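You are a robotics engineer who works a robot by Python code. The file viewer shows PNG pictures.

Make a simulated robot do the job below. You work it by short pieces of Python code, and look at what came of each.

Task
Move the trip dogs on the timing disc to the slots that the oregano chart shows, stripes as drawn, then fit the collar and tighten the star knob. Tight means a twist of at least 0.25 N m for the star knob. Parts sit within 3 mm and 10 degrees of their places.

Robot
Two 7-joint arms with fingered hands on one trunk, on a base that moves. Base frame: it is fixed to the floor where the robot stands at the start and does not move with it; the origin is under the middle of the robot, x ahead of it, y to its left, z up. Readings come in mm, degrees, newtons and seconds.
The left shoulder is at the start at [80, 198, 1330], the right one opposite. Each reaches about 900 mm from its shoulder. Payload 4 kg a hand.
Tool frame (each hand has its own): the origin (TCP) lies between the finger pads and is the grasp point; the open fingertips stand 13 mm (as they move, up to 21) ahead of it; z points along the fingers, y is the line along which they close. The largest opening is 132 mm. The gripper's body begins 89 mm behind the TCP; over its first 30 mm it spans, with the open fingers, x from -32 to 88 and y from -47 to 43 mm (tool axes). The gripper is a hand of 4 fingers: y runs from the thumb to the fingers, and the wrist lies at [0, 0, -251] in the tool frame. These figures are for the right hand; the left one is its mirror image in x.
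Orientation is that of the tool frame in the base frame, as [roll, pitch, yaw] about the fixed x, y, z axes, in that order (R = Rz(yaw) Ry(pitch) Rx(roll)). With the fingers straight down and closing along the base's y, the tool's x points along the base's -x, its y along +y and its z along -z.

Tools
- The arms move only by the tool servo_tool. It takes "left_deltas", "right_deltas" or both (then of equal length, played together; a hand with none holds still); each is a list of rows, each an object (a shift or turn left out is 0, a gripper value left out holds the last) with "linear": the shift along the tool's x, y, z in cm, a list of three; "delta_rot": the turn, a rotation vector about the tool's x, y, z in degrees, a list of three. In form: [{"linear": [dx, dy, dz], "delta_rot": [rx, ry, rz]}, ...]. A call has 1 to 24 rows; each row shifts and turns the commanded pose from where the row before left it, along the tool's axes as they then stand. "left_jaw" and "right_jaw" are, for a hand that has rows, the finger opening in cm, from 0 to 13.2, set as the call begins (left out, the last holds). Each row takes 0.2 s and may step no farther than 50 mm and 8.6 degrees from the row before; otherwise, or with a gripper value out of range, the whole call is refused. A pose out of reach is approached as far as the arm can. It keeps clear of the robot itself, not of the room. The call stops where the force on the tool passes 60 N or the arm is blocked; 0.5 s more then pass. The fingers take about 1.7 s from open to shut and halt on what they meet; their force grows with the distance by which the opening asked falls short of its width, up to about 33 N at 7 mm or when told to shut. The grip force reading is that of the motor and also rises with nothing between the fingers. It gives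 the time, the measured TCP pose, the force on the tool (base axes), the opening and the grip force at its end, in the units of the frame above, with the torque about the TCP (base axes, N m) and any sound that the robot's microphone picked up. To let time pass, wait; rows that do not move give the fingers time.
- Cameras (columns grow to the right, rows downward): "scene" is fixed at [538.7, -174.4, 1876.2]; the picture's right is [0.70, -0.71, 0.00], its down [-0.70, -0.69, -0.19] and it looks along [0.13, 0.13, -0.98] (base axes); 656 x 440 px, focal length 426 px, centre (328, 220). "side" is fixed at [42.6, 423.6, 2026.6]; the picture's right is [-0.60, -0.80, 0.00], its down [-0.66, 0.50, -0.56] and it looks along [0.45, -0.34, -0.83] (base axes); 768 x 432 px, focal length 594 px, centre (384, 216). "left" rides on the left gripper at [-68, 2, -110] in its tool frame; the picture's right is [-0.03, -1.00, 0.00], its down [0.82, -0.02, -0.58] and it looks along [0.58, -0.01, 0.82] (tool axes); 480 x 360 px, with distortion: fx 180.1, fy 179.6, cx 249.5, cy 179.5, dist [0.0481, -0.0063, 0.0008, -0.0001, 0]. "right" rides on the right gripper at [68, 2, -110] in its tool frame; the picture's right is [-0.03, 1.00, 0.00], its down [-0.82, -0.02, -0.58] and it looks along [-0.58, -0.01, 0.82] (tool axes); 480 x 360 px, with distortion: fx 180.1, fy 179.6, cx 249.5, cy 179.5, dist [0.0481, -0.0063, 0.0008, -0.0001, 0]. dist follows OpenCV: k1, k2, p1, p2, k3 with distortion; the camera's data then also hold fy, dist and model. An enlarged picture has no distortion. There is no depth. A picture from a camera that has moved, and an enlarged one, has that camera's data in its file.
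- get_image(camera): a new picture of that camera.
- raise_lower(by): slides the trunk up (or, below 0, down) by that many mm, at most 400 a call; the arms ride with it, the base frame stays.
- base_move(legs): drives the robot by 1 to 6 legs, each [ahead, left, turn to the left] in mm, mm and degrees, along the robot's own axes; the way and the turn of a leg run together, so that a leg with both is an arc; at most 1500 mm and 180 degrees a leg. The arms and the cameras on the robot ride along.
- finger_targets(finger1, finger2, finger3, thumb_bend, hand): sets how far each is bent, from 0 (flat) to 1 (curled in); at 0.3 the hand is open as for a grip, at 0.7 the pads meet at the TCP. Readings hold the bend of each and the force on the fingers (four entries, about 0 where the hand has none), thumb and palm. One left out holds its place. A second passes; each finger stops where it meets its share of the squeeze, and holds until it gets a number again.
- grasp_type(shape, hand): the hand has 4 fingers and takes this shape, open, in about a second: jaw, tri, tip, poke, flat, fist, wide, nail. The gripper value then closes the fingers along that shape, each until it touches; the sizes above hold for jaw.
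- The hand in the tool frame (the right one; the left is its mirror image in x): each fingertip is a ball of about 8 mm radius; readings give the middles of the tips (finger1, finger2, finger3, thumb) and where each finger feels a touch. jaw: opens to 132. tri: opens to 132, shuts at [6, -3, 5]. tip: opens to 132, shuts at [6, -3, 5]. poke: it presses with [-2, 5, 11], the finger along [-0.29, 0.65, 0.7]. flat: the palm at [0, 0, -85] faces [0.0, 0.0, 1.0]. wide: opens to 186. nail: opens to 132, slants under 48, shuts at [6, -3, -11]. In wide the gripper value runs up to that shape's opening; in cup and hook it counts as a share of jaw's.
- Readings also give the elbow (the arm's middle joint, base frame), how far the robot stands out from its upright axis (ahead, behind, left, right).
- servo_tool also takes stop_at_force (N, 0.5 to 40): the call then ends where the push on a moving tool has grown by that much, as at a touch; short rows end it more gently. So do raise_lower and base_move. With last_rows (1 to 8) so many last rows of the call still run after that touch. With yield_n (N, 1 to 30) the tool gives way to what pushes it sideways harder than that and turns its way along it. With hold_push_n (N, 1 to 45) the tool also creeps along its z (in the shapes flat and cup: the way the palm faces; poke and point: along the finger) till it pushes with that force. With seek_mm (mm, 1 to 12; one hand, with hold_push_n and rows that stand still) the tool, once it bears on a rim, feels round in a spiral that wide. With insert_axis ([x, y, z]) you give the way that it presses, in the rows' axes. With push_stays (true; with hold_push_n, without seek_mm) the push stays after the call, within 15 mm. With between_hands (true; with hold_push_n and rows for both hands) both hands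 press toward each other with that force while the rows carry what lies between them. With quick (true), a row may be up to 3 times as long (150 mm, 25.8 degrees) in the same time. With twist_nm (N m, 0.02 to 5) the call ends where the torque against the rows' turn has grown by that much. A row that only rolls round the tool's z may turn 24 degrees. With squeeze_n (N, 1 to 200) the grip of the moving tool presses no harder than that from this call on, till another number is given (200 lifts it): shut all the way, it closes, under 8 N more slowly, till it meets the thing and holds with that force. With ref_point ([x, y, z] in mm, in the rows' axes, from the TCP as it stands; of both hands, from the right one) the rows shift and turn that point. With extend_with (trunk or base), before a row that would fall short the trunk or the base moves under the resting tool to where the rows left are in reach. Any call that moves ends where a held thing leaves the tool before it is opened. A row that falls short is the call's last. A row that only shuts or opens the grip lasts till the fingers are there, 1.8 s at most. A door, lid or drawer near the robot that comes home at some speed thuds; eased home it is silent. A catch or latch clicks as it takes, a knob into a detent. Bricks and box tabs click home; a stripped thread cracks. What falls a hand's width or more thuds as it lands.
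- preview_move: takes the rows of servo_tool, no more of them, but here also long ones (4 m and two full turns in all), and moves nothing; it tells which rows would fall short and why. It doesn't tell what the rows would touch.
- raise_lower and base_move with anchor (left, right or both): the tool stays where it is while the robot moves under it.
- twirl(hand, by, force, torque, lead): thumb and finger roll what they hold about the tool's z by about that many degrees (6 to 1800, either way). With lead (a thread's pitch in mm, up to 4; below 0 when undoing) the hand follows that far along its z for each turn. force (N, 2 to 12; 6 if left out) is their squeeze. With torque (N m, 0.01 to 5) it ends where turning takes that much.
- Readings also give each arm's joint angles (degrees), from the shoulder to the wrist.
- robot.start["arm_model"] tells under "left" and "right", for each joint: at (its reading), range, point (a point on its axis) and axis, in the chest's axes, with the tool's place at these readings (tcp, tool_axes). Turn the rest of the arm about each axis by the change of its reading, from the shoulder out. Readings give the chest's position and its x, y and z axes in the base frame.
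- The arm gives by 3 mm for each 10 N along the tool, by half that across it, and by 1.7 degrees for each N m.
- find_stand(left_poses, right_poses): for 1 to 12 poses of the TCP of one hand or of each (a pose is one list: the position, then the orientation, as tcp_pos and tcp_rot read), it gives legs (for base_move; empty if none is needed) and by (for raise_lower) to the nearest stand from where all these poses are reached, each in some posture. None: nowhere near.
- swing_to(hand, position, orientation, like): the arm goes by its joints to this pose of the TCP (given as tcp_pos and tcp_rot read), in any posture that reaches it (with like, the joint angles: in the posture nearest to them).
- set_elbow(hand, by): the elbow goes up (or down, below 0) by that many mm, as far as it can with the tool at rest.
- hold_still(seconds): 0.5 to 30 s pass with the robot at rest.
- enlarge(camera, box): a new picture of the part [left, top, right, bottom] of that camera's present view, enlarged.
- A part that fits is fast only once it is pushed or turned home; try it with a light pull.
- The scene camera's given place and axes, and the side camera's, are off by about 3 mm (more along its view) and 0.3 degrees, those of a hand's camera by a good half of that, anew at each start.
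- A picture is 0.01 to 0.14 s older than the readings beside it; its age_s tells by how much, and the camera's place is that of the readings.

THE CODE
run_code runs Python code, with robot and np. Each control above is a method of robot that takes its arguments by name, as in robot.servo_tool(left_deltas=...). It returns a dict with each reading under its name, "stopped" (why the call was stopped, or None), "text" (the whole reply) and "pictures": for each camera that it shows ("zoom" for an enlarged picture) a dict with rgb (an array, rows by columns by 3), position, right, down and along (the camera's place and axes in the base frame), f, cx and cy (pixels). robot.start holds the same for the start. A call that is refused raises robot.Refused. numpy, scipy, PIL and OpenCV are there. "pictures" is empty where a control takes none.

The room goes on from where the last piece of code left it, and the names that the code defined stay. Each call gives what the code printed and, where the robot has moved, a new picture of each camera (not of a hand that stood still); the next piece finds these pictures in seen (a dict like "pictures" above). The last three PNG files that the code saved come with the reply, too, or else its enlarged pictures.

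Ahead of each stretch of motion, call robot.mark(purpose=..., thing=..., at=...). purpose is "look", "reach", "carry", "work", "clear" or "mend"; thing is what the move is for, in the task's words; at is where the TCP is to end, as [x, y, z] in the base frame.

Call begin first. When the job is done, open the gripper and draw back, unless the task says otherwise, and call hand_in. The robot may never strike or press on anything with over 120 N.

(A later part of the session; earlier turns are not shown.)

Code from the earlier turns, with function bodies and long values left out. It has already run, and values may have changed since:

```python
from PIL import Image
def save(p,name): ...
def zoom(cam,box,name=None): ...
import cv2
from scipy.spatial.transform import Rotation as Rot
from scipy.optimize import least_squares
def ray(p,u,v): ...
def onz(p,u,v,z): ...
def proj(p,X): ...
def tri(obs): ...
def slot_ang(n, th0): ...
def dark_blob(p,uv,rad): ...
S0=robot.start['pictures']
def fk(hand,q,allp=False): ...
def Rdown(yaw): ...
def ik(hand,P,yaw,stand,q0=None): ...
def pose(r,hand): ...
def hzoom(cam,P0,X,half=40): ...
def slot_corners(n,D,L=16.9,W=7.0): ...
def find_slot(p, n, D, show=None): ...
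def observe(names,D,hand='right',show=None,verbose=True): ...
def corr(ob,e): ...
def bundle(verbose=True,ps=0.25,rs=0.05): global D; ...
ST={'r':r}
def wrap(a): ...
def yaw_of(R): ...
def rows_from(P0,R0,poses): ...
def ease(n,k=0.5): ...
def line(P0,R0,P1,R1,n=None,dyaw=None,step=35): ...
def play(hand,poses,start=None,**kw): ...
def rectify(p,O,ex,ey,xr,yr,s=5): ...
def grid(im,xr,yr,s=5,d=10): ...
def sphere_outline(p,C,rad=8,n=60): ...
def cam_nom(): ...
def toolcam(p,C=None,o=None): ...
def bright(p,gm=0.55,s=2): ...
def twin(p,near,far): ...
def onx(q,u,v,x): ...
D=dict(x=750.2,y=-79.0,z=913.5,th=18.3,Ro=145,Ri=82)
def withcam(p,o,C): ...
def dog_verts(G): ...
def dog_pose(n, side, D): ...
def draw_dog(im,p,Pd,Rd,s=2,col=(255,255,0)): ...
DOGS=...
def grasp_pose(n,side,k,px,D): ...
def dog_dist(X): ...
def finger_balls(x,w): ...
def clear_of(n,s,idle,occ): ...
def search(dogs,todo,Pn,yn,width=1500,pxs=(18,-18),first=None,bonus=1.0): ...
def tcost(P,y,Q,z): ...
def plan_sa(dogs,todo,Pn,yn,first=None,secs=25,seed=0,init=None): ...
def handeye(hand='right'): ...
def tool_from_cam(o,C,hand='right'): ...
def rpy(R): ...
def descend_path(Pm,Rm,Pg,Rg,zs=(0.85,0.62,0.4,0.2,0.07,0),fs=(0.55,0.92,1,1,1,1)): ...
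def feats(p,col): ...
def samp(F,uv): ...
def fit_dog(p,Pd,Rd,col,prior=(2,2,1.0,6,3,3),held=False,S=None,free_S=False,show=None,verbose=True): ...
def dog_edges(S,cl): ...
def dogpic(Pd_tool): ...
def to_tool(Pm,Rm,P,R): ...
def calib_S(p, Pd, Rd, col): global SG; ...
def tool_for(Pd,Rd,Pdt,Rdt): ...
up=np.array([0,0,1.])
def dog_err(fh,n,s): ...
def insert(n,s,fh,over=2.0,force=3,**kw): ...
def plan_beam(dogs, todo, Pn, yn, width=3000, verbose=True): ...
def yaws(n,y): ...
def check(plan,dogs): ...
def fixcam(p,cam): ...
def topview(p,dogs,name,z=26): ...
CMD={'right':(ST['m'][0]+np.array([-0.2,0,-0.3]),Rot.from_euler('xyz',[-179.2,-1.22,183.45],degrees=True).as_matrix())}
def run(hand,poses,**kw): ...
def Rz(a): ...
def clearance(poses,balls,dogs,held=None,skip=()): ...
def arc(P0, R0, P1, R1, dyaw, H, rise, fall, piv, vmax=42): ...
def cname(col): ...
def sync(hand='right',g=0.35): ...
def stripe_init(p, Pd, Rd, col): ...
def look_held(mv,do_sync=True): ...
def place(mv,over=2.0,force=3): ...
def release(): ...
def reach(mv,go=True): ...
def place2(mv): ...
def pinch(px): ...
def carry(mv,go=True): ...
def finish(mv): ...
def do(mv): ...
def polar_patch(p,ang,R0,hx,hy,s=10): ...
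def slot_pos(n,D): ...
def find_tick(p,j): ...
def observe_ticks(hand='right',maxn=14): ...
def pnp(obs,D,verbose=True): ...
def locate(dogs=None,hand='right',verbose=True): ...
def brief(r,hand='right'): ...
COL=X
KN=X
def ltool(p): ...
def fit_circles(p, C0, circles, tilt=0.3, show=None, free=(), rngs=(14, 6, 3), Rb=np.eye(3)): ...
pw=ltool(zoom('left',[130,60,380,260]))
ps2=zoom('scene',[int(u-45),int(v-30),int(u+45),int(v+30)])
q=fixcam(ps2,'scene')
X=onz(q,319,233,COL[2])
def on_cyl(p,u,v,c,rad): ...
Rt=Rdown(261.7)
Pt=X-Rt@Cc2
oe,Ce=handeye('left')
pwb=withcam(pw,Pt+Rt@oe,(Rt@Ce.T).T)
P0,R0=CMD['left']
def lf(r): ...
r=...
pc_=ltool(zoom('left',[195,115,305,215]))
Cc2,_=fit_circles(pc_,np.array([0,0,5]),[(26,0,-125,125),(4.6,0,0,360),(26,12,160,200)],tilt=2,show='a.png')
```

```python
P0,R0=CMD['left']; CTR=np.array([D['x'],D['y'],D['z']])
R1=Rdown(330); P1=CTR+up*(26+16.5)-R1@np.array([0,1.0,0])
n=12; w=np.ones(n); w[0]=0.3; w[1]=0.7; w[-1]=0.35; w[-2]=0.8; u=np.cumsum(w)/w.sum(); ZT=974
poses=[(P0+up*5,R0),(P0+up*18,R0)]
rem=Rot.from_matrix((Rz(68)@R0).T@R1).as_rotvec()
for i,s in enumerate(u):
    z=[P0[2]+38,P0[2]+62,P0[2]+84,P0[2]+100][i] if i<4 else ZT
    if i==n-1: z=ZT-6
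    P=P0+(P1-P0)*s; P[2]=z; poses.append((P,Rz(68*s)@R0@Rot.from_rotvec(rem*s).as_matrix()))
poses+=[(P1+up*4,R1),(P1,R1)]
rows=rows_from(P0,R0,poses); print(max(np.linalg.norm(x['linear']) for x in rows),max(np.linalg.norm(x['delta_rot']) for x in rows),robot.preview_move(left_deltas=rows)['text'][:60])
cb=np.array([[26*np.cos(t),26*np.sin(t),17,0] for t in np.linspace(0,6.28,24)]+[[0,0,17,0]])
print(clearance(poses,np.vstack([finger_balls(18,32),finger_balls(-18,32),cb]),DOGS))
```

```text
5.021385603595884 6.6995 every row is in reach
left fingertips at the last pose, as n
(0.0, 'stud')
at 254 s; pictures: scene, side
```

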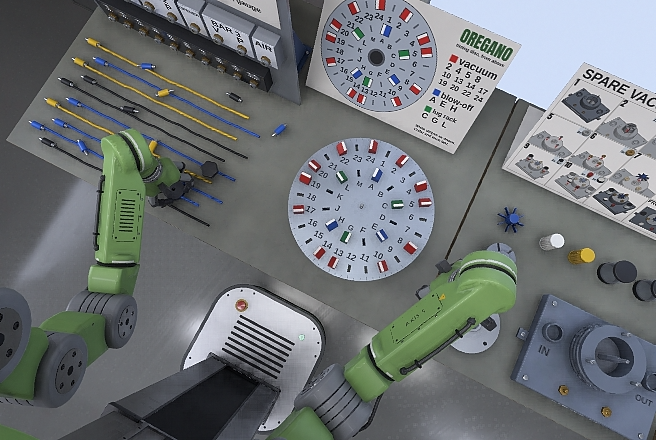

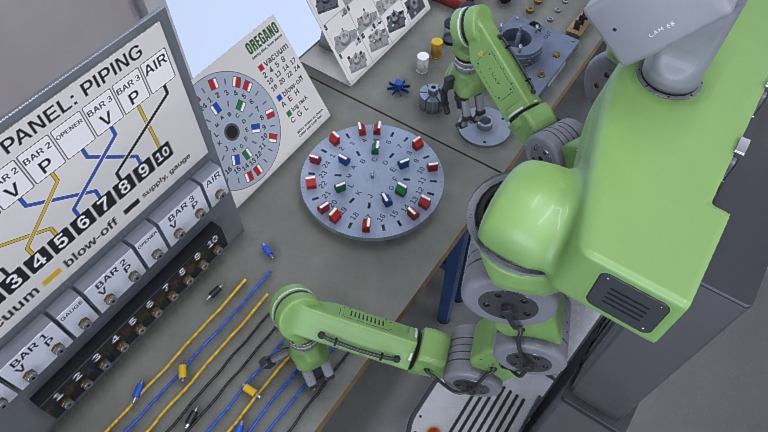

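```python
def transit(P0,R0,P1,R1,dyaw,ZT,n,rise=(5,18),fall=(4,0)):
    w=np.ones(n); w[0]=0.3; w[1]=0.7; w[-1]=0.35; w[-2]=0.8; u=np.cumsum(w)/w.sum()
    poses=[(P0+up*z,R0) for z in rise]; rem=Rot.from_matrix((Rz(dyaw)@R0).T@R1).as_rotvec(); z=P0[2]+rise[-1]; zs=[]
    for i in range(n):
        z=min(ZT,z+22); zs.append(z)
    zb=P1[2]+fall[0]
    for i in range(n-1,-1,-1):
        zb+=22 if i<n-1 else 10; zs[i]=min(zs[i],zb)
    for s,z in zip(u,zs):
        P=P0+(P1-P0)*s; P[2]=z; poses.append((P,Rz(dyaw*s)@R0@Rot.from_rotvec(rem*s).as_matrix()))
    return poses+[(P1+up*z,R1) for z in fall]
poses=transit(P0,R0,P1,R1,68,974,13)
rows=rows_from(P0,R0,poses); print(max(np.linalg.norm(x['linear']) for x in rows),[round(p[0][2]) for p in poses])
print(clearance(poses[:-2],np.vstack([finger_balls(18,32),finger_balls(-18,32),cb]),DOGS))
robot.mark(purpose='carry',thing='collar onto the stud of the timing disc',at=P1.round().tolist())
r=run('left',poses); lf(r)
locate(hand='left'); Pm,Rm=ST['m']; print(Pm.round(2),rpy(Rm),(Pm-CMD['left'][0]).round(2))
pc_=ltool(zoom('left',[195,115,305,215])); Cc3,Rc3=fit_circles(pc_,Cc2,[(26,0,-35,35),(26,0,70,105),(26,0,-105,-70),(4.6,0,0,360),(26,12,160,200)],tilt=2,show='a.png')
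print('collar foot vs disc centre',(Pm+Rm@(Cc3+Rc3@[0,0,12])-CTR).round(2))
camLm=ST['cam']; mL=ST['m']
locate(); pr=withcam(zoom('right',[220,225,300,285]),*ST['cam']); im=bright(pr,0.7)
Cw=Pm+Rm@Cc3
for z in (0,-12):
    for u_,v_ in proj(pr,Cw+np.array([[26*np.cos(t),26*np.sin(t),z] for t in np.linspace(0,6.28,60)])): cv2.circle(im,(int(u_*2+1),int(v_*2+1)),1,(255,255,0),-1)
Image.fromarray(im).save('b.png')
```

```text
4.660886104594275 [869, 882, 904, 926, 948, 970, 974, 974, 974, 974, 974, 974, 974, 974, 969, 959, 955]
(13.5, 'stud')
   t 258.8 stop - pos [751.4, -76.3, 955.9] F [-0.4, -0.2, -2.1] w 33.0
{'left_ft_torque': [0.03, 0.02, 0.02], 'left_grasp_force': 16.1, 'left_finger forces': [14.6, 15.5, 13.4, 0.0, 16.0, 0.0], 'left_fingertips': [[-17.7, 25.4, 5.0], [17.9, 23.7, 5.0], [17.7, -22.8, 4.8], [-18.4, -22.7, 5.4]], 'left_touch': [[-14.8, 20.7, 4.8], [16.2, 19.5, 4.7], [15.3, -17.4, 3.4], [-17.1, -19.1, 4.9]]}
   pnp 3 6 11 12 21 B F J K | corr [-0.8  1.2  1.6] sd [0.1  0.15 0.08] res 1.4
[750.69 -76.03 956.67] [179.85   0.07 -30.12] [-1.89  1.24  1.73]
   circle fit: centre [-0.05  0.73  5.18] tilt [0.38 0.53] free [] n 94 median px 0.27
collar foot vs disc centre [-1.7   1.49 27.06]
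   pnp 1 7 9 B D F J | corr [-0.  -0.5  0.8] sd [0.34 0.24 0.49] res 2.9
at 259 s; pictures: scene, left, side, a.png, b.png
```

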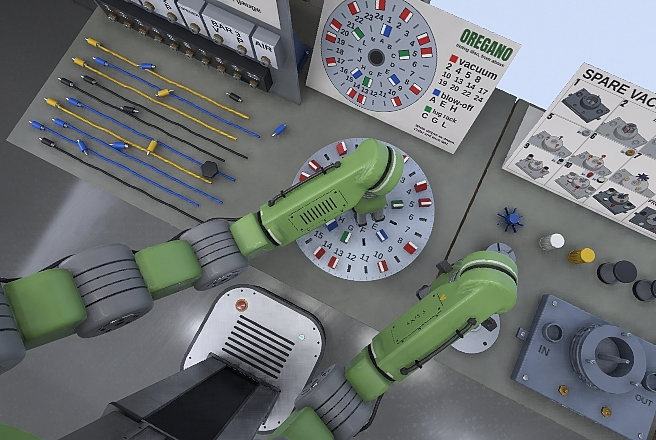

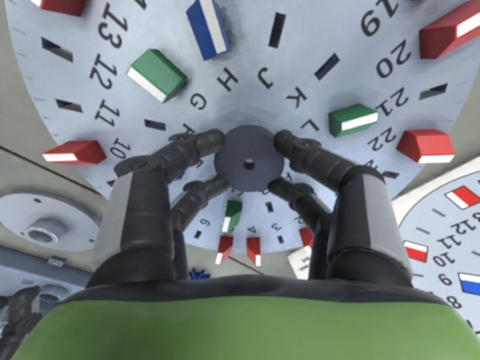

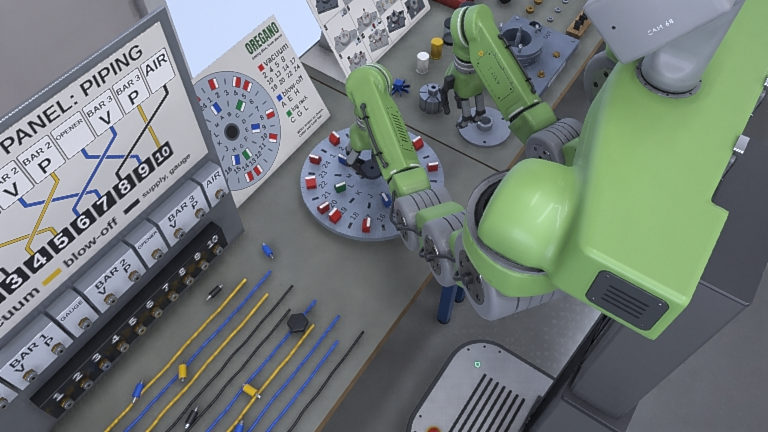

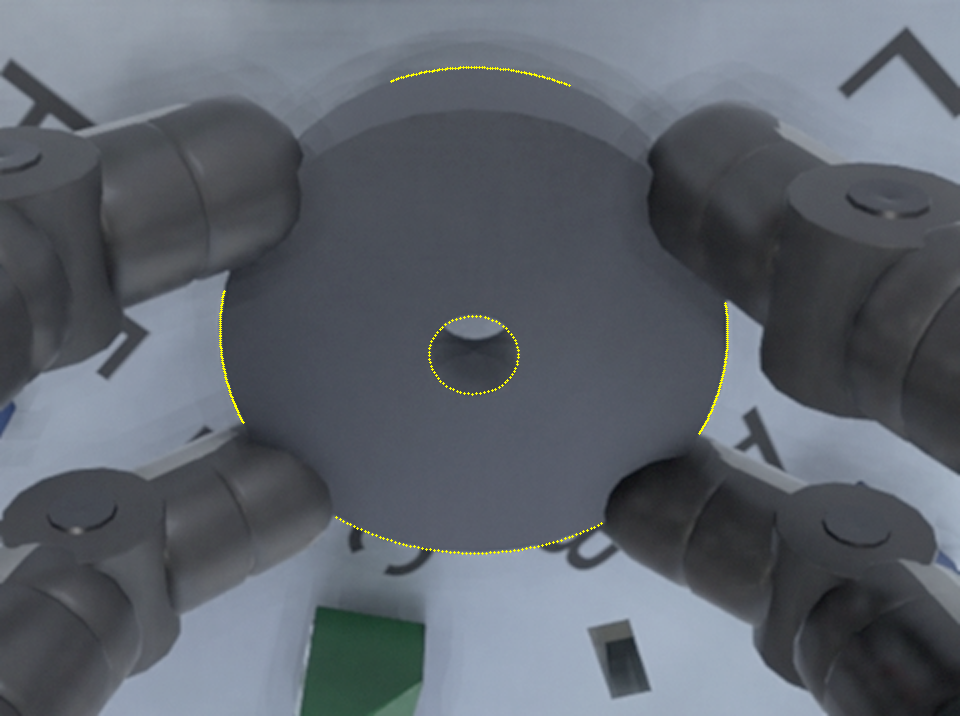

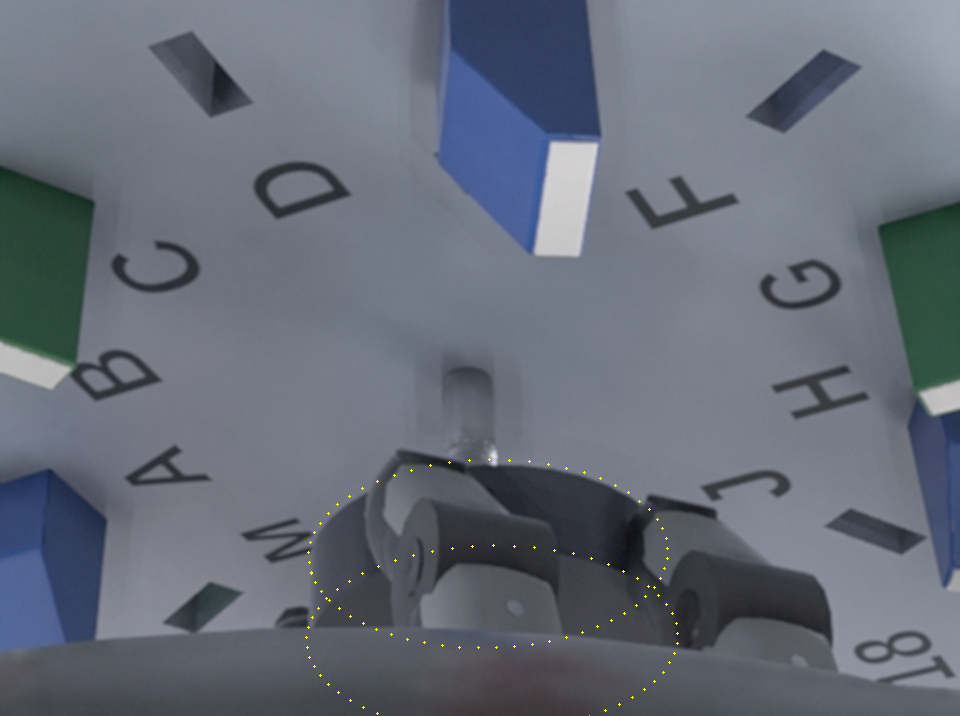

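```python
Pc,Rc=CMD['left']; Pm,Rm=mL; foot=Pm+Rm@(Cc3+Rc3@[0,0,12])-CTR; sh=-np.array([foot[0],foot[1],0]); h=foot[2]
zs=[h-2,21.5,18,14,10,6,2,-1.5]
robot.mark(purpose='carry',thing='collar onto the stud of the timing disc',at=(Pc+sh-up*h).round().tolist())
r=run('left',[(Pc+sh+up*(z-h),Rc) for z in zs],stop_at_force=3); lf(r); print(r['stopped'])
locate(hand='left'); Pm,Rm=mL=ST['m']; print(Pm.round(2),rpy(Rm))
pc_=ltool(zoom('left',[195,115,305,215])); Cc4,Rc4=fit_circles(pc_,Cc3,[(26,0,-35,35),(26,0,70,105),(26,0,-105,-70),(26,12,160,200)],tilt=2,show='a.png')
print('collar foot vs disc centre',(Pm+Rm@(Cc4+Rc4@[0,0,12])-CTR).round(2))
pr=zoom('right',[220,225,300,285],'b.png')
```

```text
t 261.2 stop stopped in row 8 (left hand): the force on the tool changed  pos [752.8, -78.9, 929.0] F [0.8, 1.0, -1.8] w 32.9
{'left_ft_torque': [0.0, -0.01, 0.04], 'left_grasp_force': 16.3, 'left_finger forces': [15.1, 15.8, 14.6, 0.1, 17.6, 0.1], 'left_fingertips': [[-17.4, 23.4, 5.4], [17.9, 23.7, 5.0], [17.7, -22.8, 4.8], [-18.4, -22.4, 4.3]], 'left_touch': [[-15.3, 20.9, 5.3], [15.9, 18.9, 5.8], [15.1, -17.5, 4.5], [-16.6, -19.1, 4.1]]}
stopped in row 8 (left hand): the force on the tool changed by as much as was asked; the commanded pose now lies on the row's line, as far along as the tool got
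   pnp 3 6 9 11 23 B F K | corr [0.7 0.7 2.1] sd [0.07 0.1  0.06] res 0.4
[752.28 -78.35 929.03] [179.9    0.11 -30.1 ]
   circle fit: centre [-0.11  0.69  4.93] tilt [0.01 0.06] free [] n 35 median px 0.12
collar foot vs disc centre [-0.28 -0.77 -0.33]
at 261 s; pictures: scene, left, side, a.png, b.png
```

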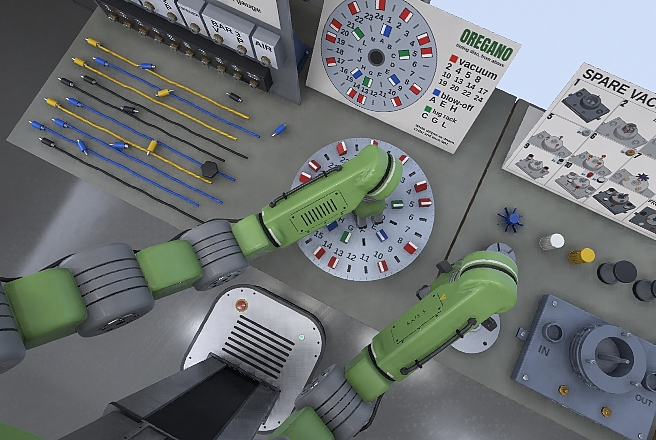

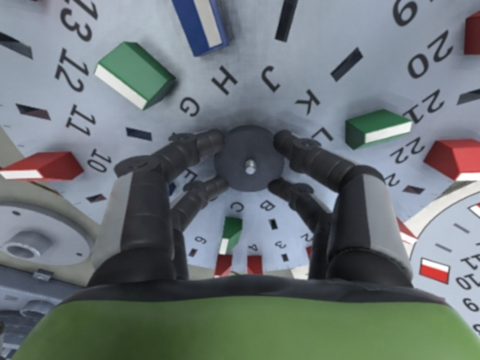

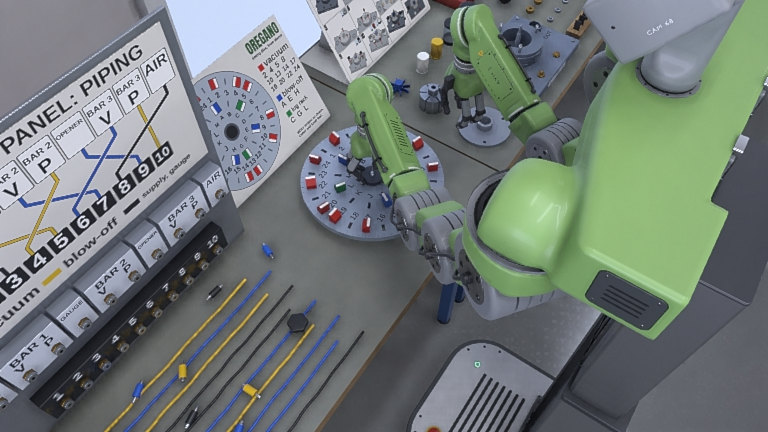

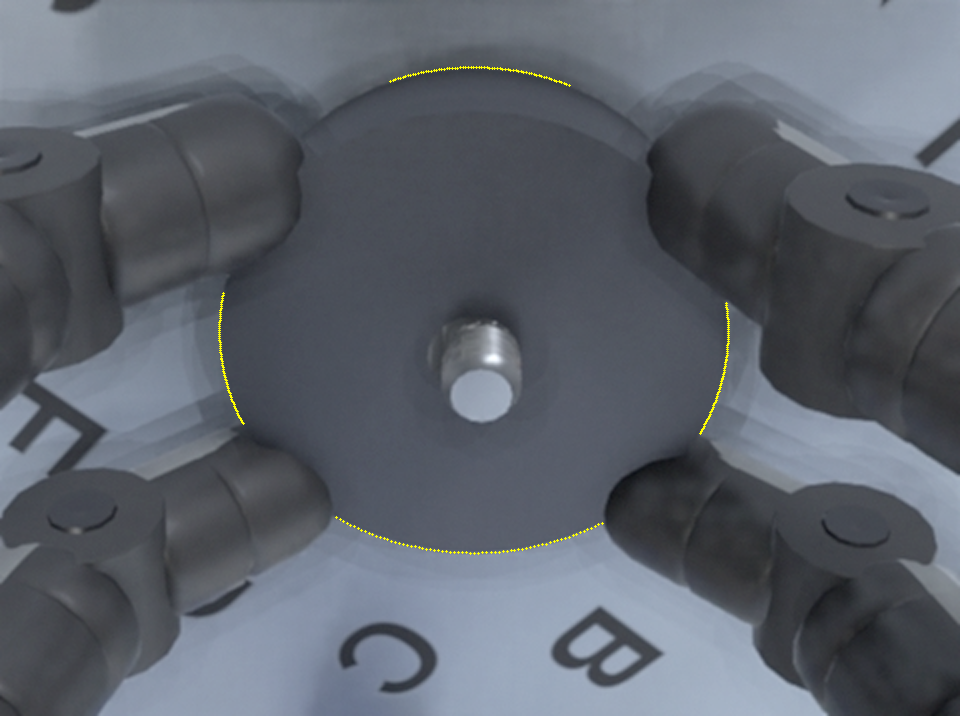

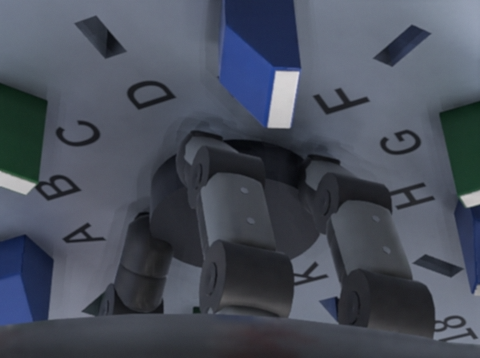

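```python
Pm,Rm=mL; CMD['left']=(np.array([Pm[0]+0.1,Pm[1]-0.2,Pm[2]-0.6]),CMD['left'][1])
P0,R0=CMD['left']; R1=Rdown(392); P1=np.array([KN[0],KN[1],KN[2]-0.5])
poses=transit(P0,R0,P1,R1,62,970,12,rise=(8,24),fall=(20,7,0))
rows=rows_from(P0,R0,poses); print(max(np.linalg.norm(x['linear']) for x in rows),[round(p[0][2]) for p in poses],robot.preview_move(left_deltas=rows)['text'][:40])
balls=np.vstack([finger_balls(18,52),finger_balls(-18,52)]); print(clearance([(P0,R0)]+poses,balls,DOGS))
for P,R in poses: print(round(np.linalg.norm((P-CTR)[:2])),round(P[2]-13-D['z']),end=' | ')
```

```text
4.377548237312754 [936, 952, 970, 970, 970, 970, 970, 970, 970, 970, 968, 946, 924, 902, 892, 879, 872] every row is in reach
left fingertips at
(9.042162718703107, 'E')
1 11 | 1 27 | 11 45 | 37 45 | 75 45 | 113 45 | 151 45 | 189 45 | 227 45 | 264 45 | 302 42 | 340 20 | 370 -2 | 384 -24 | 384 -34 | 384 -47 | 384 -54 |
at 261 s; pictures: scene, side
```

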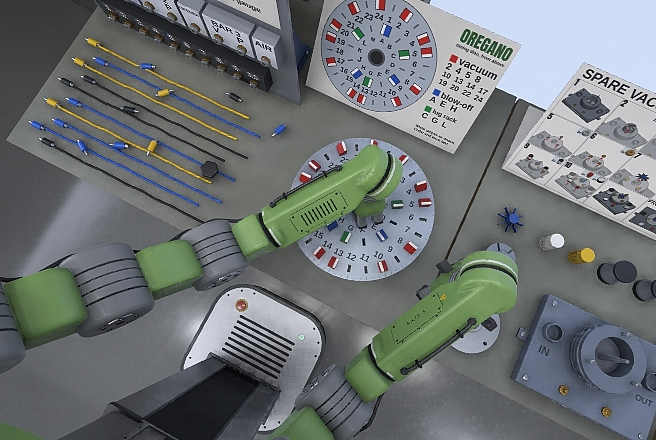

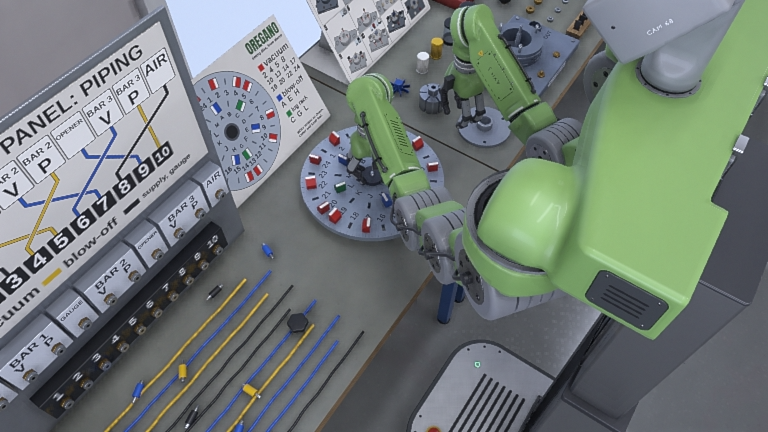

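```python
robot.mark(purpose='clear',thing='collar',at=P0.round().tolist())
r=robot.servo_tool(left_deltas=[{}],left_jaw=5.2); ST['r']=r; brief(r,'left')
robot.mark(purpose='reach',thing='star knob',at=P1.round().tolist())
r=run('left',poses[:-1]); print(r['left_tcp_rot'],r['left_joint angles'])
pk=ltool(zoom('left',[195,115,305,215])); Image.fromarray(bright(pk,0.6)).save('a.png')
locate(); pr=zoom('right',[220,225,300,285],'b.png')
```

```text
t 262.5 stop - pos [752.5, -79.4, 929.3] F [-0.2, 0.0, 0.7] w 52.5
   t 266.8 stop - pos [565.7, 256.0, 877.7] F [0.7, 0.8, 1.1] w 52.5
[-179.9, 0.1, 32.0] [8.4, 3.4, 5.9, 97.0, 129.6, 135.1, 45.1]
   pnp 1 7 9 B D F J K M | corr [ 0.1 -0.5 -0.5] sd [0.31 0.22 0.46] res 2.4
at 267 s; pictures: scene, left, side, a.png, b.png
```

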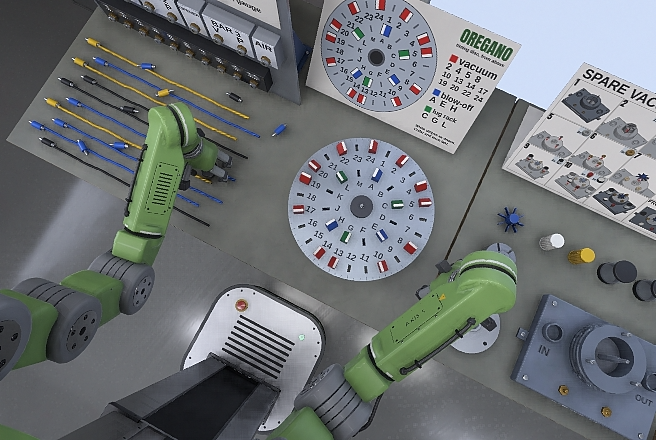

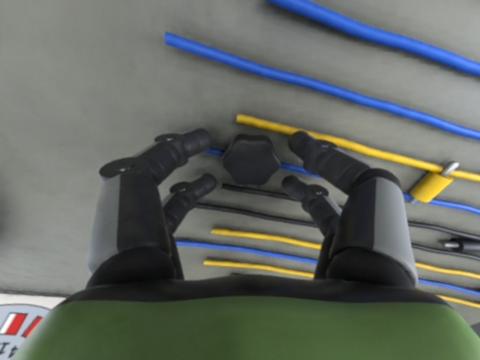

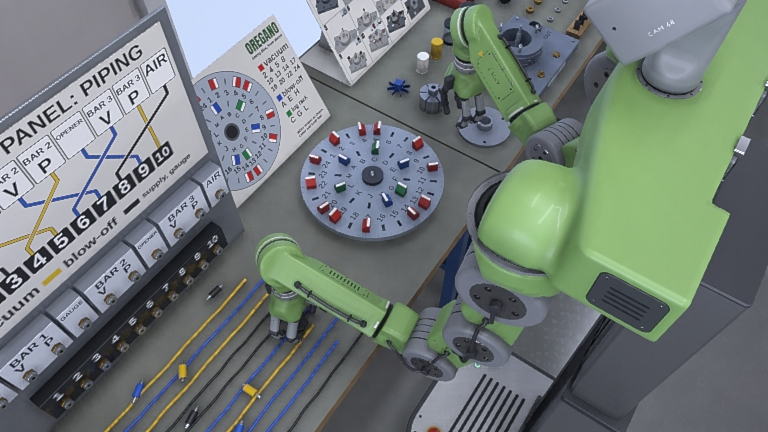

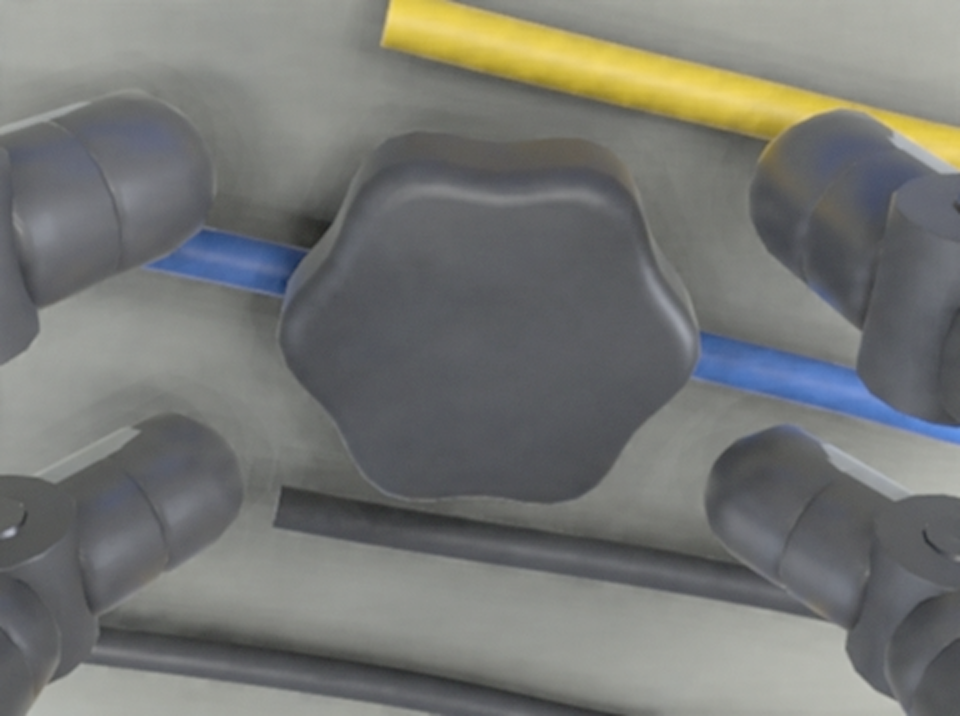

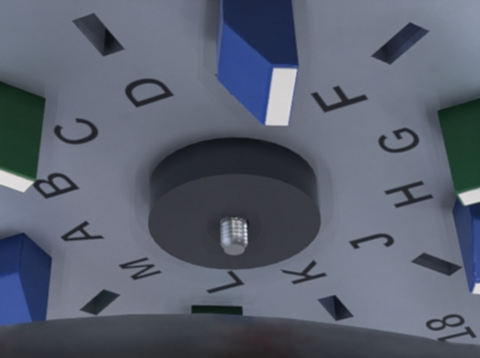

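```python
KG=dict(R=22.0,a=1.4,h=11.0,b=2.0)
def knob_sil(p,C,Rk,G,ang):
    # outline of the rounded six-lobed head; C: middle of its top, Rk: z into the knob, a lobe on x
    a=np.radians(ang); r=G['R']-G['a']+G['a']*np.cos(6*a); t=np.linspace(0,np.pi/2,8); b=G['b']
    prof=np.vstack([np.stack([-b+b*np.sin(t),b-b*np.cos(t)],1),np.stack([-b+b*np.cos(t),G['h']-b+b*np.sin(t)],1)])
    def P(a,r,dr,z): return proj(p,C+np.stack([(r+dr)*np.cos(a),(r+dr)*np.sin(a),0*a+z],1)@Rk.T)
    U=np.stack([P(a,r,dr,z) for dr,z in prof],1); a2=a+0.004; tg=P(a2,G['R']-G['a']+G['a']*np.cos(6*a2),0,b)-P(a,r,0,b)
    n=np.stack([tg[:,1],-tg[:,0]],1); n/=np.linalg.norm(n,axis=1)[:,None]; n*=np.sign((n*(U[:,7]-proj(p,C+Rk[:,2]*b))).sum(1))[:,None]
    k=(U*n[:,None,:]).sum(2).argmax(1); return U[np.arange(len(a)),k],n
def fit_knob(p,C0,R0,free=(),prior=(10,10,10,0.3,0.3,10),show=None,balls=None,rngs=(12,7,4,3)):
    g=cv2.GaussianBlur(np.asarray(p['rgb']).astype(np.float32),(0,0),1.0); q=np.zeros(6+len(free)); ang0=np.arange(0,360,3.)
    def mod(x):
        G=dict(KG)
        for k,nm in enumerate(free): G[nm]+=x[6+k]
        return C0+x[:3],Rot.from_rotvec(np.radians([x[3],x[4],0])).as_matrix()@R0@Rz(x[5]),G
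    mask=np.zeros(g.shape[:2],np.uint8)
    if balls is not None:
        for b in balls: cv2.fillConvexPoly(mask,cv2.convexHull(sphere_outline(p,b[:3],b[3]+0.8).astype(np.int32)),1)
    for rng in rngs:
        uv,n=knob_sil(p,*mod(q),ang0); s=np.arange(-rng-1,rng+1.01,0.25); pr=samp(g,uv[:,None,:]+s[None,:,None]*n[:,None,:])
        gr=(pr[:,4:]-pr[:,:-4]).sum(2)/3; sc_=s[2:-2]; M=[]
        for i in range(len(ang0)):
            m=gr[i].argmax(); ui,vi=np.clip(uv[i].astype(int),0,[g.shape[1]-1,g.shape[0]-1])
            if gr[i,m]<1.5 or m in(0,len(sc_)-1) or mask[vi,ui]: continue
            w=np.clip(gr[i,max(0,m-8):m+9]-0.4*gr[i,m],0,None); M.append((ang0[i],uv[i]+n[i]*(w*sc_[max(0,m-8):m+9]).sum()/w.sum(),n[i]))
        A=np.array([m[0] for m in M]); U=np.array([m[1] for m in M]); N=np.array([m[2] for m in M])
        s_=least_squares(lambda x:np.concatenate([((knob_sil(p,*mod(x),A)[0]-U)*N).sum(1)/0.5,x[:6]/np.array(prior),x[6:]/2]),q,loss='cauchy' if rng<7 else 'soft_l1',diff_step=None); q=s_.x
    C,Rk,G=mod(q); print('   knob fit: top',C.round(2),'rot',q[3:6].round(2),{k:round(float(G[k]),2) for k in free},'n',len(M),'median px',(0.5*np.median(np.abs(s_.fun))).round(2))
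    if show:
        im=bright(p,0.6)
        for u,v in knob_sil(p,C,Rk,G,np.arange(0,360,2.))[0]: cv2.circle(im,(int(u*2+1),int(v*2+1)),1,(255,255,0),-1)
        for u,v in U: cv2.circle(im,(int(u*2+1),int(v*2+1)),1,(0,255,255),-1)
        Image.fromarray(im).save(show)
    return C,Rk,G
Ck,Rk,G=fit_knob(pk,np.array([-0.5,-0.8,6.5]),Rz(90),free=('a','h','b'),show='a.png')
print(pose(ST['r'],'left')[0]+pose(ST['r'],'left')[1]@Ck,KN)
```

```text
knob fit: top [ 1.27 -0.86  7.59] rot [ 1.02 -1.26  0.76] {'a': 1.4, 'h': 11.49, 'b': 1.17} n 106 median px 0.19
[566.30403768 257.41125456 870.10736922] [564.83567288 256.69111973 872.01243423]
at 267 s; pictures: a.png
```

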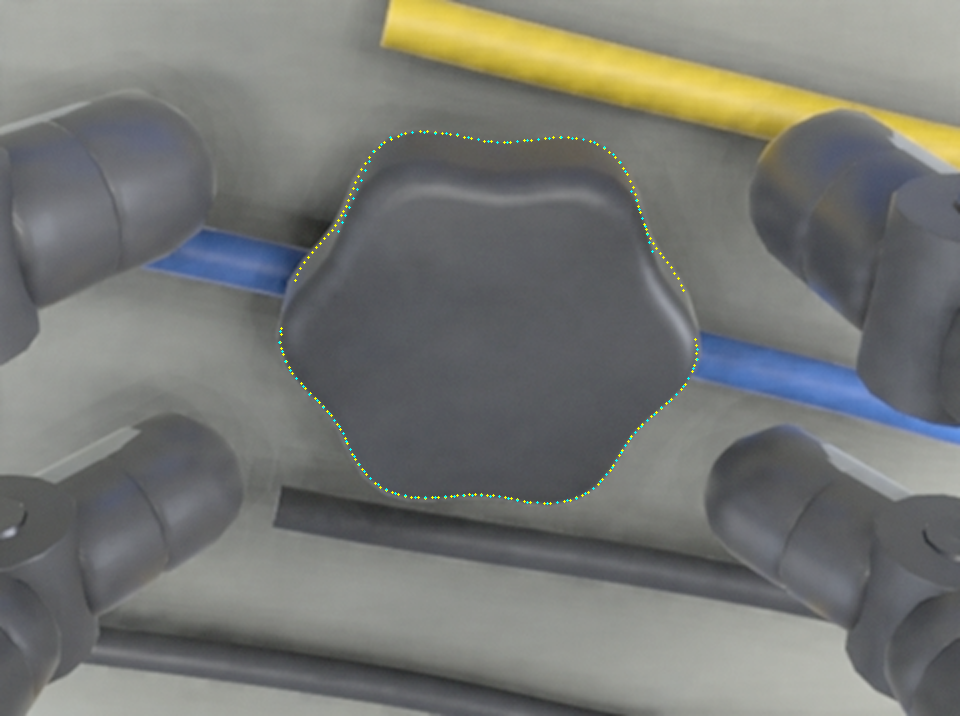

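```python
KG.update(h=11.7,b=1.6)
P0,R0=CMD['left']; Pg=P0+R0@np.array([0.9,-0.9,7.6])
robot.mark(purpose='reach',thing='star knob',at=Pg.round().tolist())
r=run('left',[(P0+(Pg-P0)*0.65,R0),(Pg,R0)])
pk=ltool(zoom('left',[195,115,305,215])); Ck0,Rk0,_=fit_knob(pk,np.array([0.3,0,0]),Rz(90.7),prior=(10,10,10,.01,.01,10))
def lgrip(sq,need):
    for i in range(4):
        r=robot.servo_tool(left_deltas=[{}],left_jaw=0,squeeze_n=sq); ST['r']=r
        if sum(r['left_finger forces'])>need: break
    brief(r,'left'); lf(r); return r
r=lgrip(14,30)
def lballs(r):
    out=[]
    for x,y,z in r['left_fingertips']:
        s=np.sign(y); out+=[(x,y+s*15*t,z-17.7*t,8+t) for t in np.linspace(0,1,6)]
    return np.array(out)
pk=ltool(zoom('left',[195,115,305,215])); Ck1,Rk1,_=fit_knob(pk,Ck0,Rk0,prior=(10,10,10,1,1,10),balls=lballs(r),show='a.png')
```

```text
t 267.7 stop - pos [564.9, 256.7, 869.8] F [-0.1, -0.4, -0.1] w 52.5
   knob fit: top [-0.25  0.03 -0.2 ] rot [ 0.  -0.   0.3] {} n 105 median px 0.34
   t 270.9 stop - pos [564.8, 256.6, 869.9] F [0.7, 0.4, -0.5] w 17.0
{'left_ft_torque': [-0.01, -0.02, 0.05], 'left_grasp_force': 14.6, 'left_finger forces': [16.7, 7.8, 16.7, 0.0, 4.8, 0.0], 'left_fingertips': [[-18.0, 19.8, 5.3], [17.5, 9.6, 1.5], [18.4, -11.4, 7.2], [-19.4, -10.6, 3.1]], 'left_touch': [[-14.3, 18.5, 4.7], [16.3, 9.4, 1.8], [13.6, -7.6, 6.0], [-16.8, -10.2, 2.8]]}
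   knob fit: top [-0.51  1.94 -1.07] rot [-1.41  0.26 -1.95] {} n 36 median px 0.19
at 271 s; pictures: scene, left, side, a.png
```

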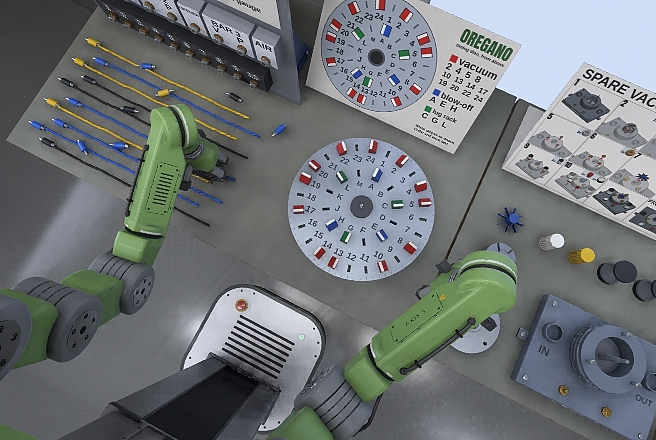

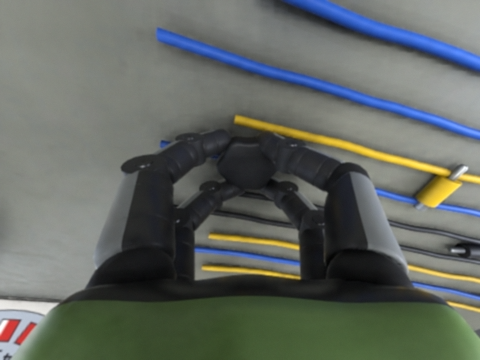

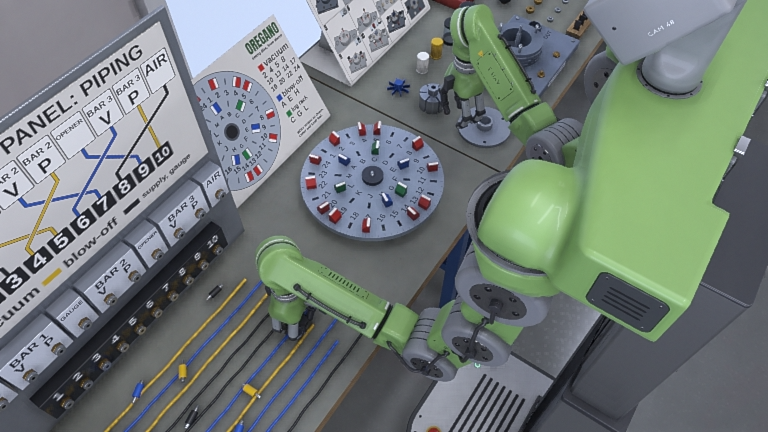

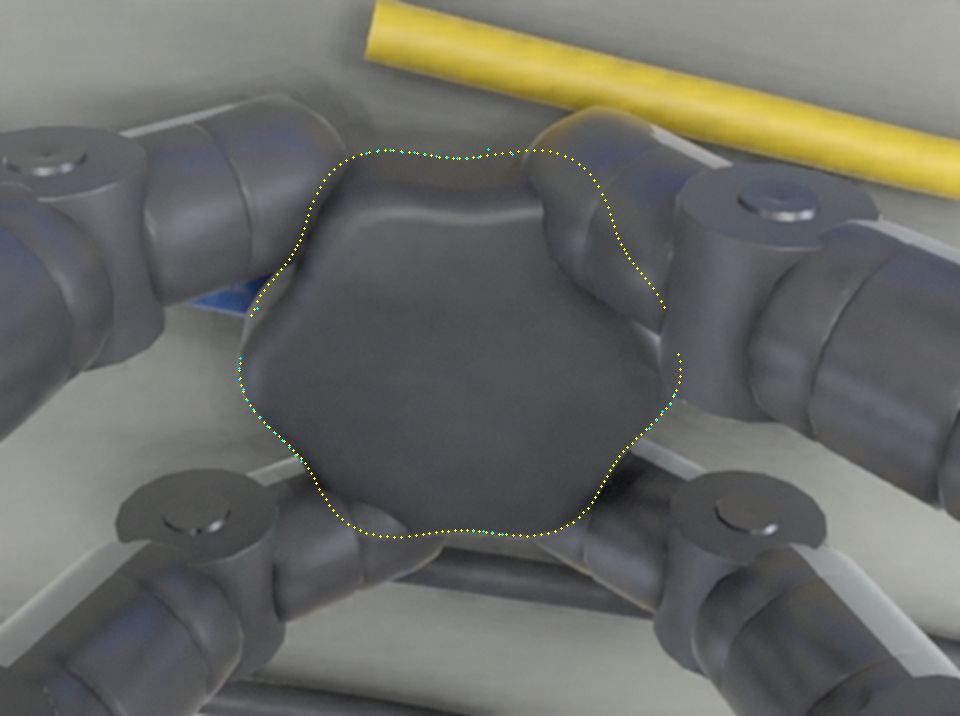

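```python
P0,R0=CMD['left']; R1=Rdown(456); P1=CTR+up*(20+5+22)-R1@np.array([Ck1[0],Ck1[1],0])
poses=transit(P0,R0,P1,R1,64,978,12)
rows=rows_from(P0,R0,poses); print(max(np.linalg.norm(x['linear']) for x in rows),[round(p[0][2]) for p in poses],robot.preview_move(left_deltas=rows)['text'][:40])
kb=np.array([[10*np.cos(t),2+10*np.sin(t),23,0] for t in np.linspace(0,6.28,12)])
c=clearance(poses[:-2],np.vstack([finger_balls(18,20),finger_balls(-18,20),kb]),DOGS); print(c); assert c[0]>6
robot.mark(purpose='carry',thing='star knob onto the stud',at=P1.round().tolist())
r=run('left',poses); lf(r); print(r['left_joint angles'],[v for k,v in r.items() if 'allow' in k])
locate(hand='left'); Pm,Rm=mL=ST['m']; print(Pm.round(2),rpy(Rm),(Pm-CMD['left'][0]).round(2))
pk=ltool(zoom('left',[195,115,305,215])); Ck2,Rk2,_=fit_knob(pk,Ck1,Rk1,prior=(10,10,10,1,1,10),balls=lballs(r),show='a.png')
Cw=Pm+Rm@Ck2; Aw=Rm@Rk2[:,2]; print('top',(Cw-CTR).round(2),'axis',Aw.round(3),'foot',(Cw+23*Aw-CTR).round(2))
locate(); pr=withcam(zoom('right',[220,225,300,285]),*ST['cam']); im=bright(pr,0.6)
for z,rad in ((23,9),):
    for u_,v_ in proj(pr,Cw+z*Aw+np.array([[rad*np.cos(t),rad*np.sin(t),0] for t in np.linspace(0,6.28,40)])): cv2.circle(im,(int(u_*2+1),int(v_*2+1)),1,(255,255,0),-1)
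Image.fromarray(im).save('b.png')
```

```text
4.370840469520707 [876, 889, 911, 933, 955, 977, 978, 978, 978, 978, 978, 978, 978, 973, 963, 959] every row is in reach
left fingertips at
(13.198050190165727, 'stud')
   t 275.4 stop - pos [750.8, -79.3, 958.4] F [-0.5, -0.2, -0.3] w 13.5
{'left_ft_torque': [0.01, -0.01, -0.05], 'left_grasp_force': 10.1, 'left_finger forces': [16.9, 10.1, 16.6, 0.0, 7.8, 0.0], 'left_fingertips': [[-18.5, 19.5, 4.8], [18.6, 7.8, 3.1], [18.4, -11.4, 7.2], [-18.8, -11.3, 2.7]], 'left_touch': [[-13.7, 17.0, 4.6], [17.6, 7.2, 3.1], [14.1, -10.4, 6.6], [-17.5, -9.7, 3.3]]}
[-35.7, 42.1, -5.3, 68.0, 131.8, 132.0, 155.3] [[340.0, -10.0]]
   pnp 1 3 12 21 B D F K M | corr [ 1.2 -0.7  1.7] sd [0.13 0.11 0.07] res 0.6
[751.02 -79.67 959.5 ] [-179.9     0.11   96.06] [ 0.92 -1.83  0.07]
   knob fit: top [-4.06  0.46 -3.68] rot [-3.17  5.37 -2.8 ] {} n 25 median px 0.19
top [-0.18 -5.51 50.75] axis [ 0.067  0.104 -0.992] foot [ 1.37 -3.12 27.93]
   pnp 1 7 9 B D F J | corr [-0.3 -0.2  0.2] sd [0.34 0.24 0.48] res 2.4
at 275 s; pictures: scene, left, side, a.png, b.png
```

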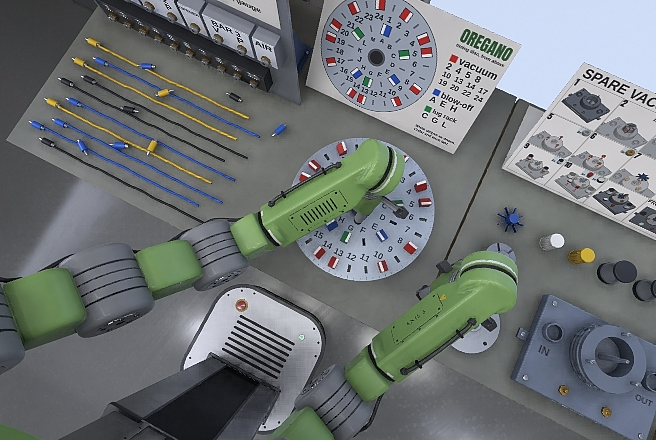

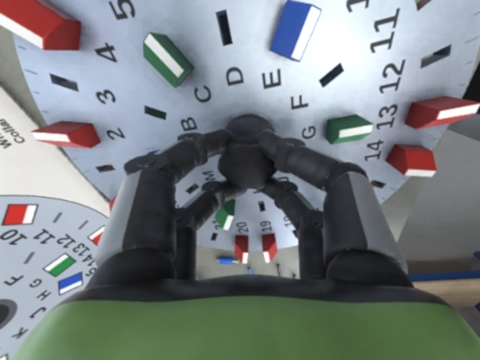

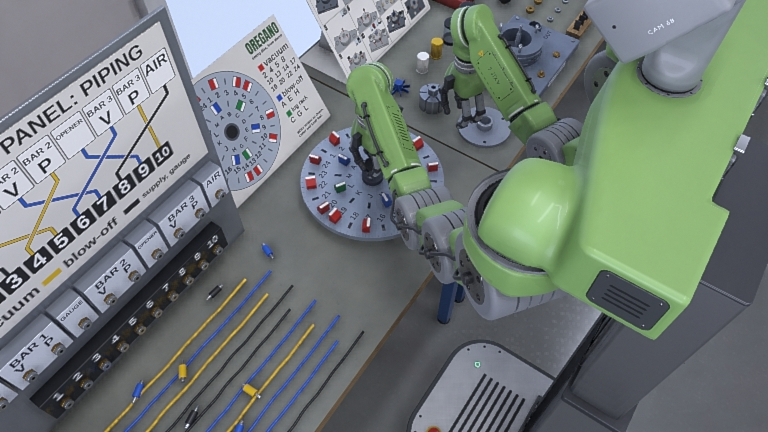

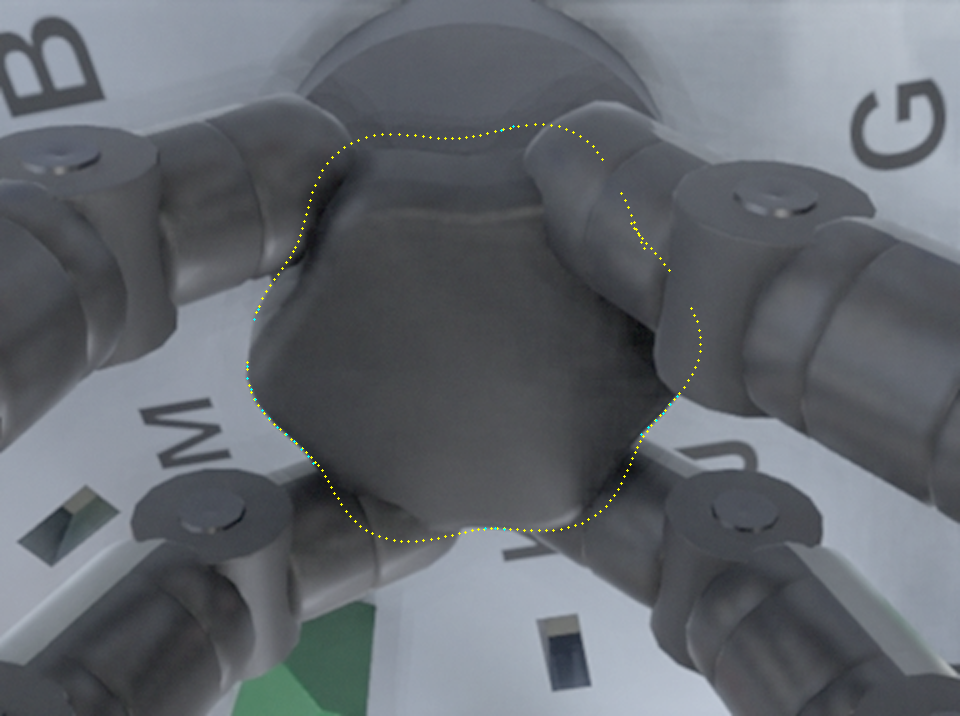

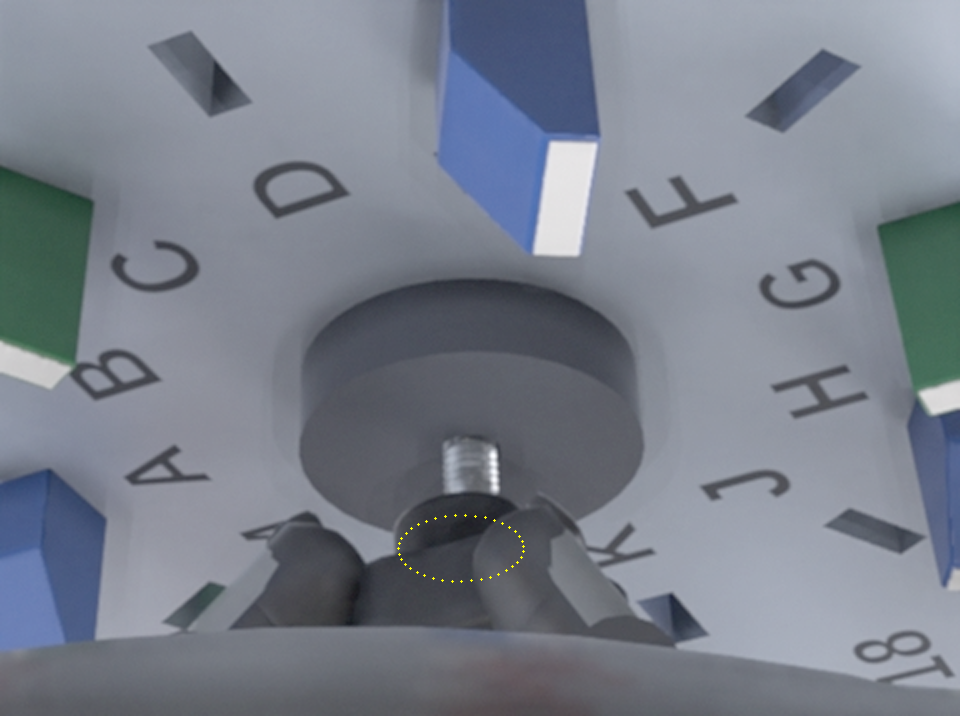

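```python
X=CTR+up*35
u,v=proj(S0['side'],X)[0]; pS=fixcam(zoom('side',[int(u-32),int(v-18),int(u+32),int(v+18)]),'side')
u,v=proj(S0['scene'],X)[0]; pC=fixcam(zoom('scene',[int(u-33),int(v-22),int(u+33),int(v+22)]),'scene')
pR_=withcam(zoom('right',[240,255,280,285]),*ST['cam'])
Image.fromarray(np.hstack([bright(pS,0.55,1),bright(pC,0.55,1)[:432]])).save('a.png'); Image.fromarray(bright(pR_,0.5,2)).save('b.png')
pk=ltool(zoom('left',[209,128,289,198])); g=np.asarray(pk['rgb']).astype(np.float32); g=cv2.GaussianBlur(g,(0,0),1.0); Image.fromarray(cv2.resize(np.clip((g-15)*3.0,0,255).astype(np.uint8),None,fx=2,fy=2,interpolation=cv2.INTER_CUBIC)).save('c.png')
```

```text
at 275 s; pictures: a.png, b.png, c.png
```

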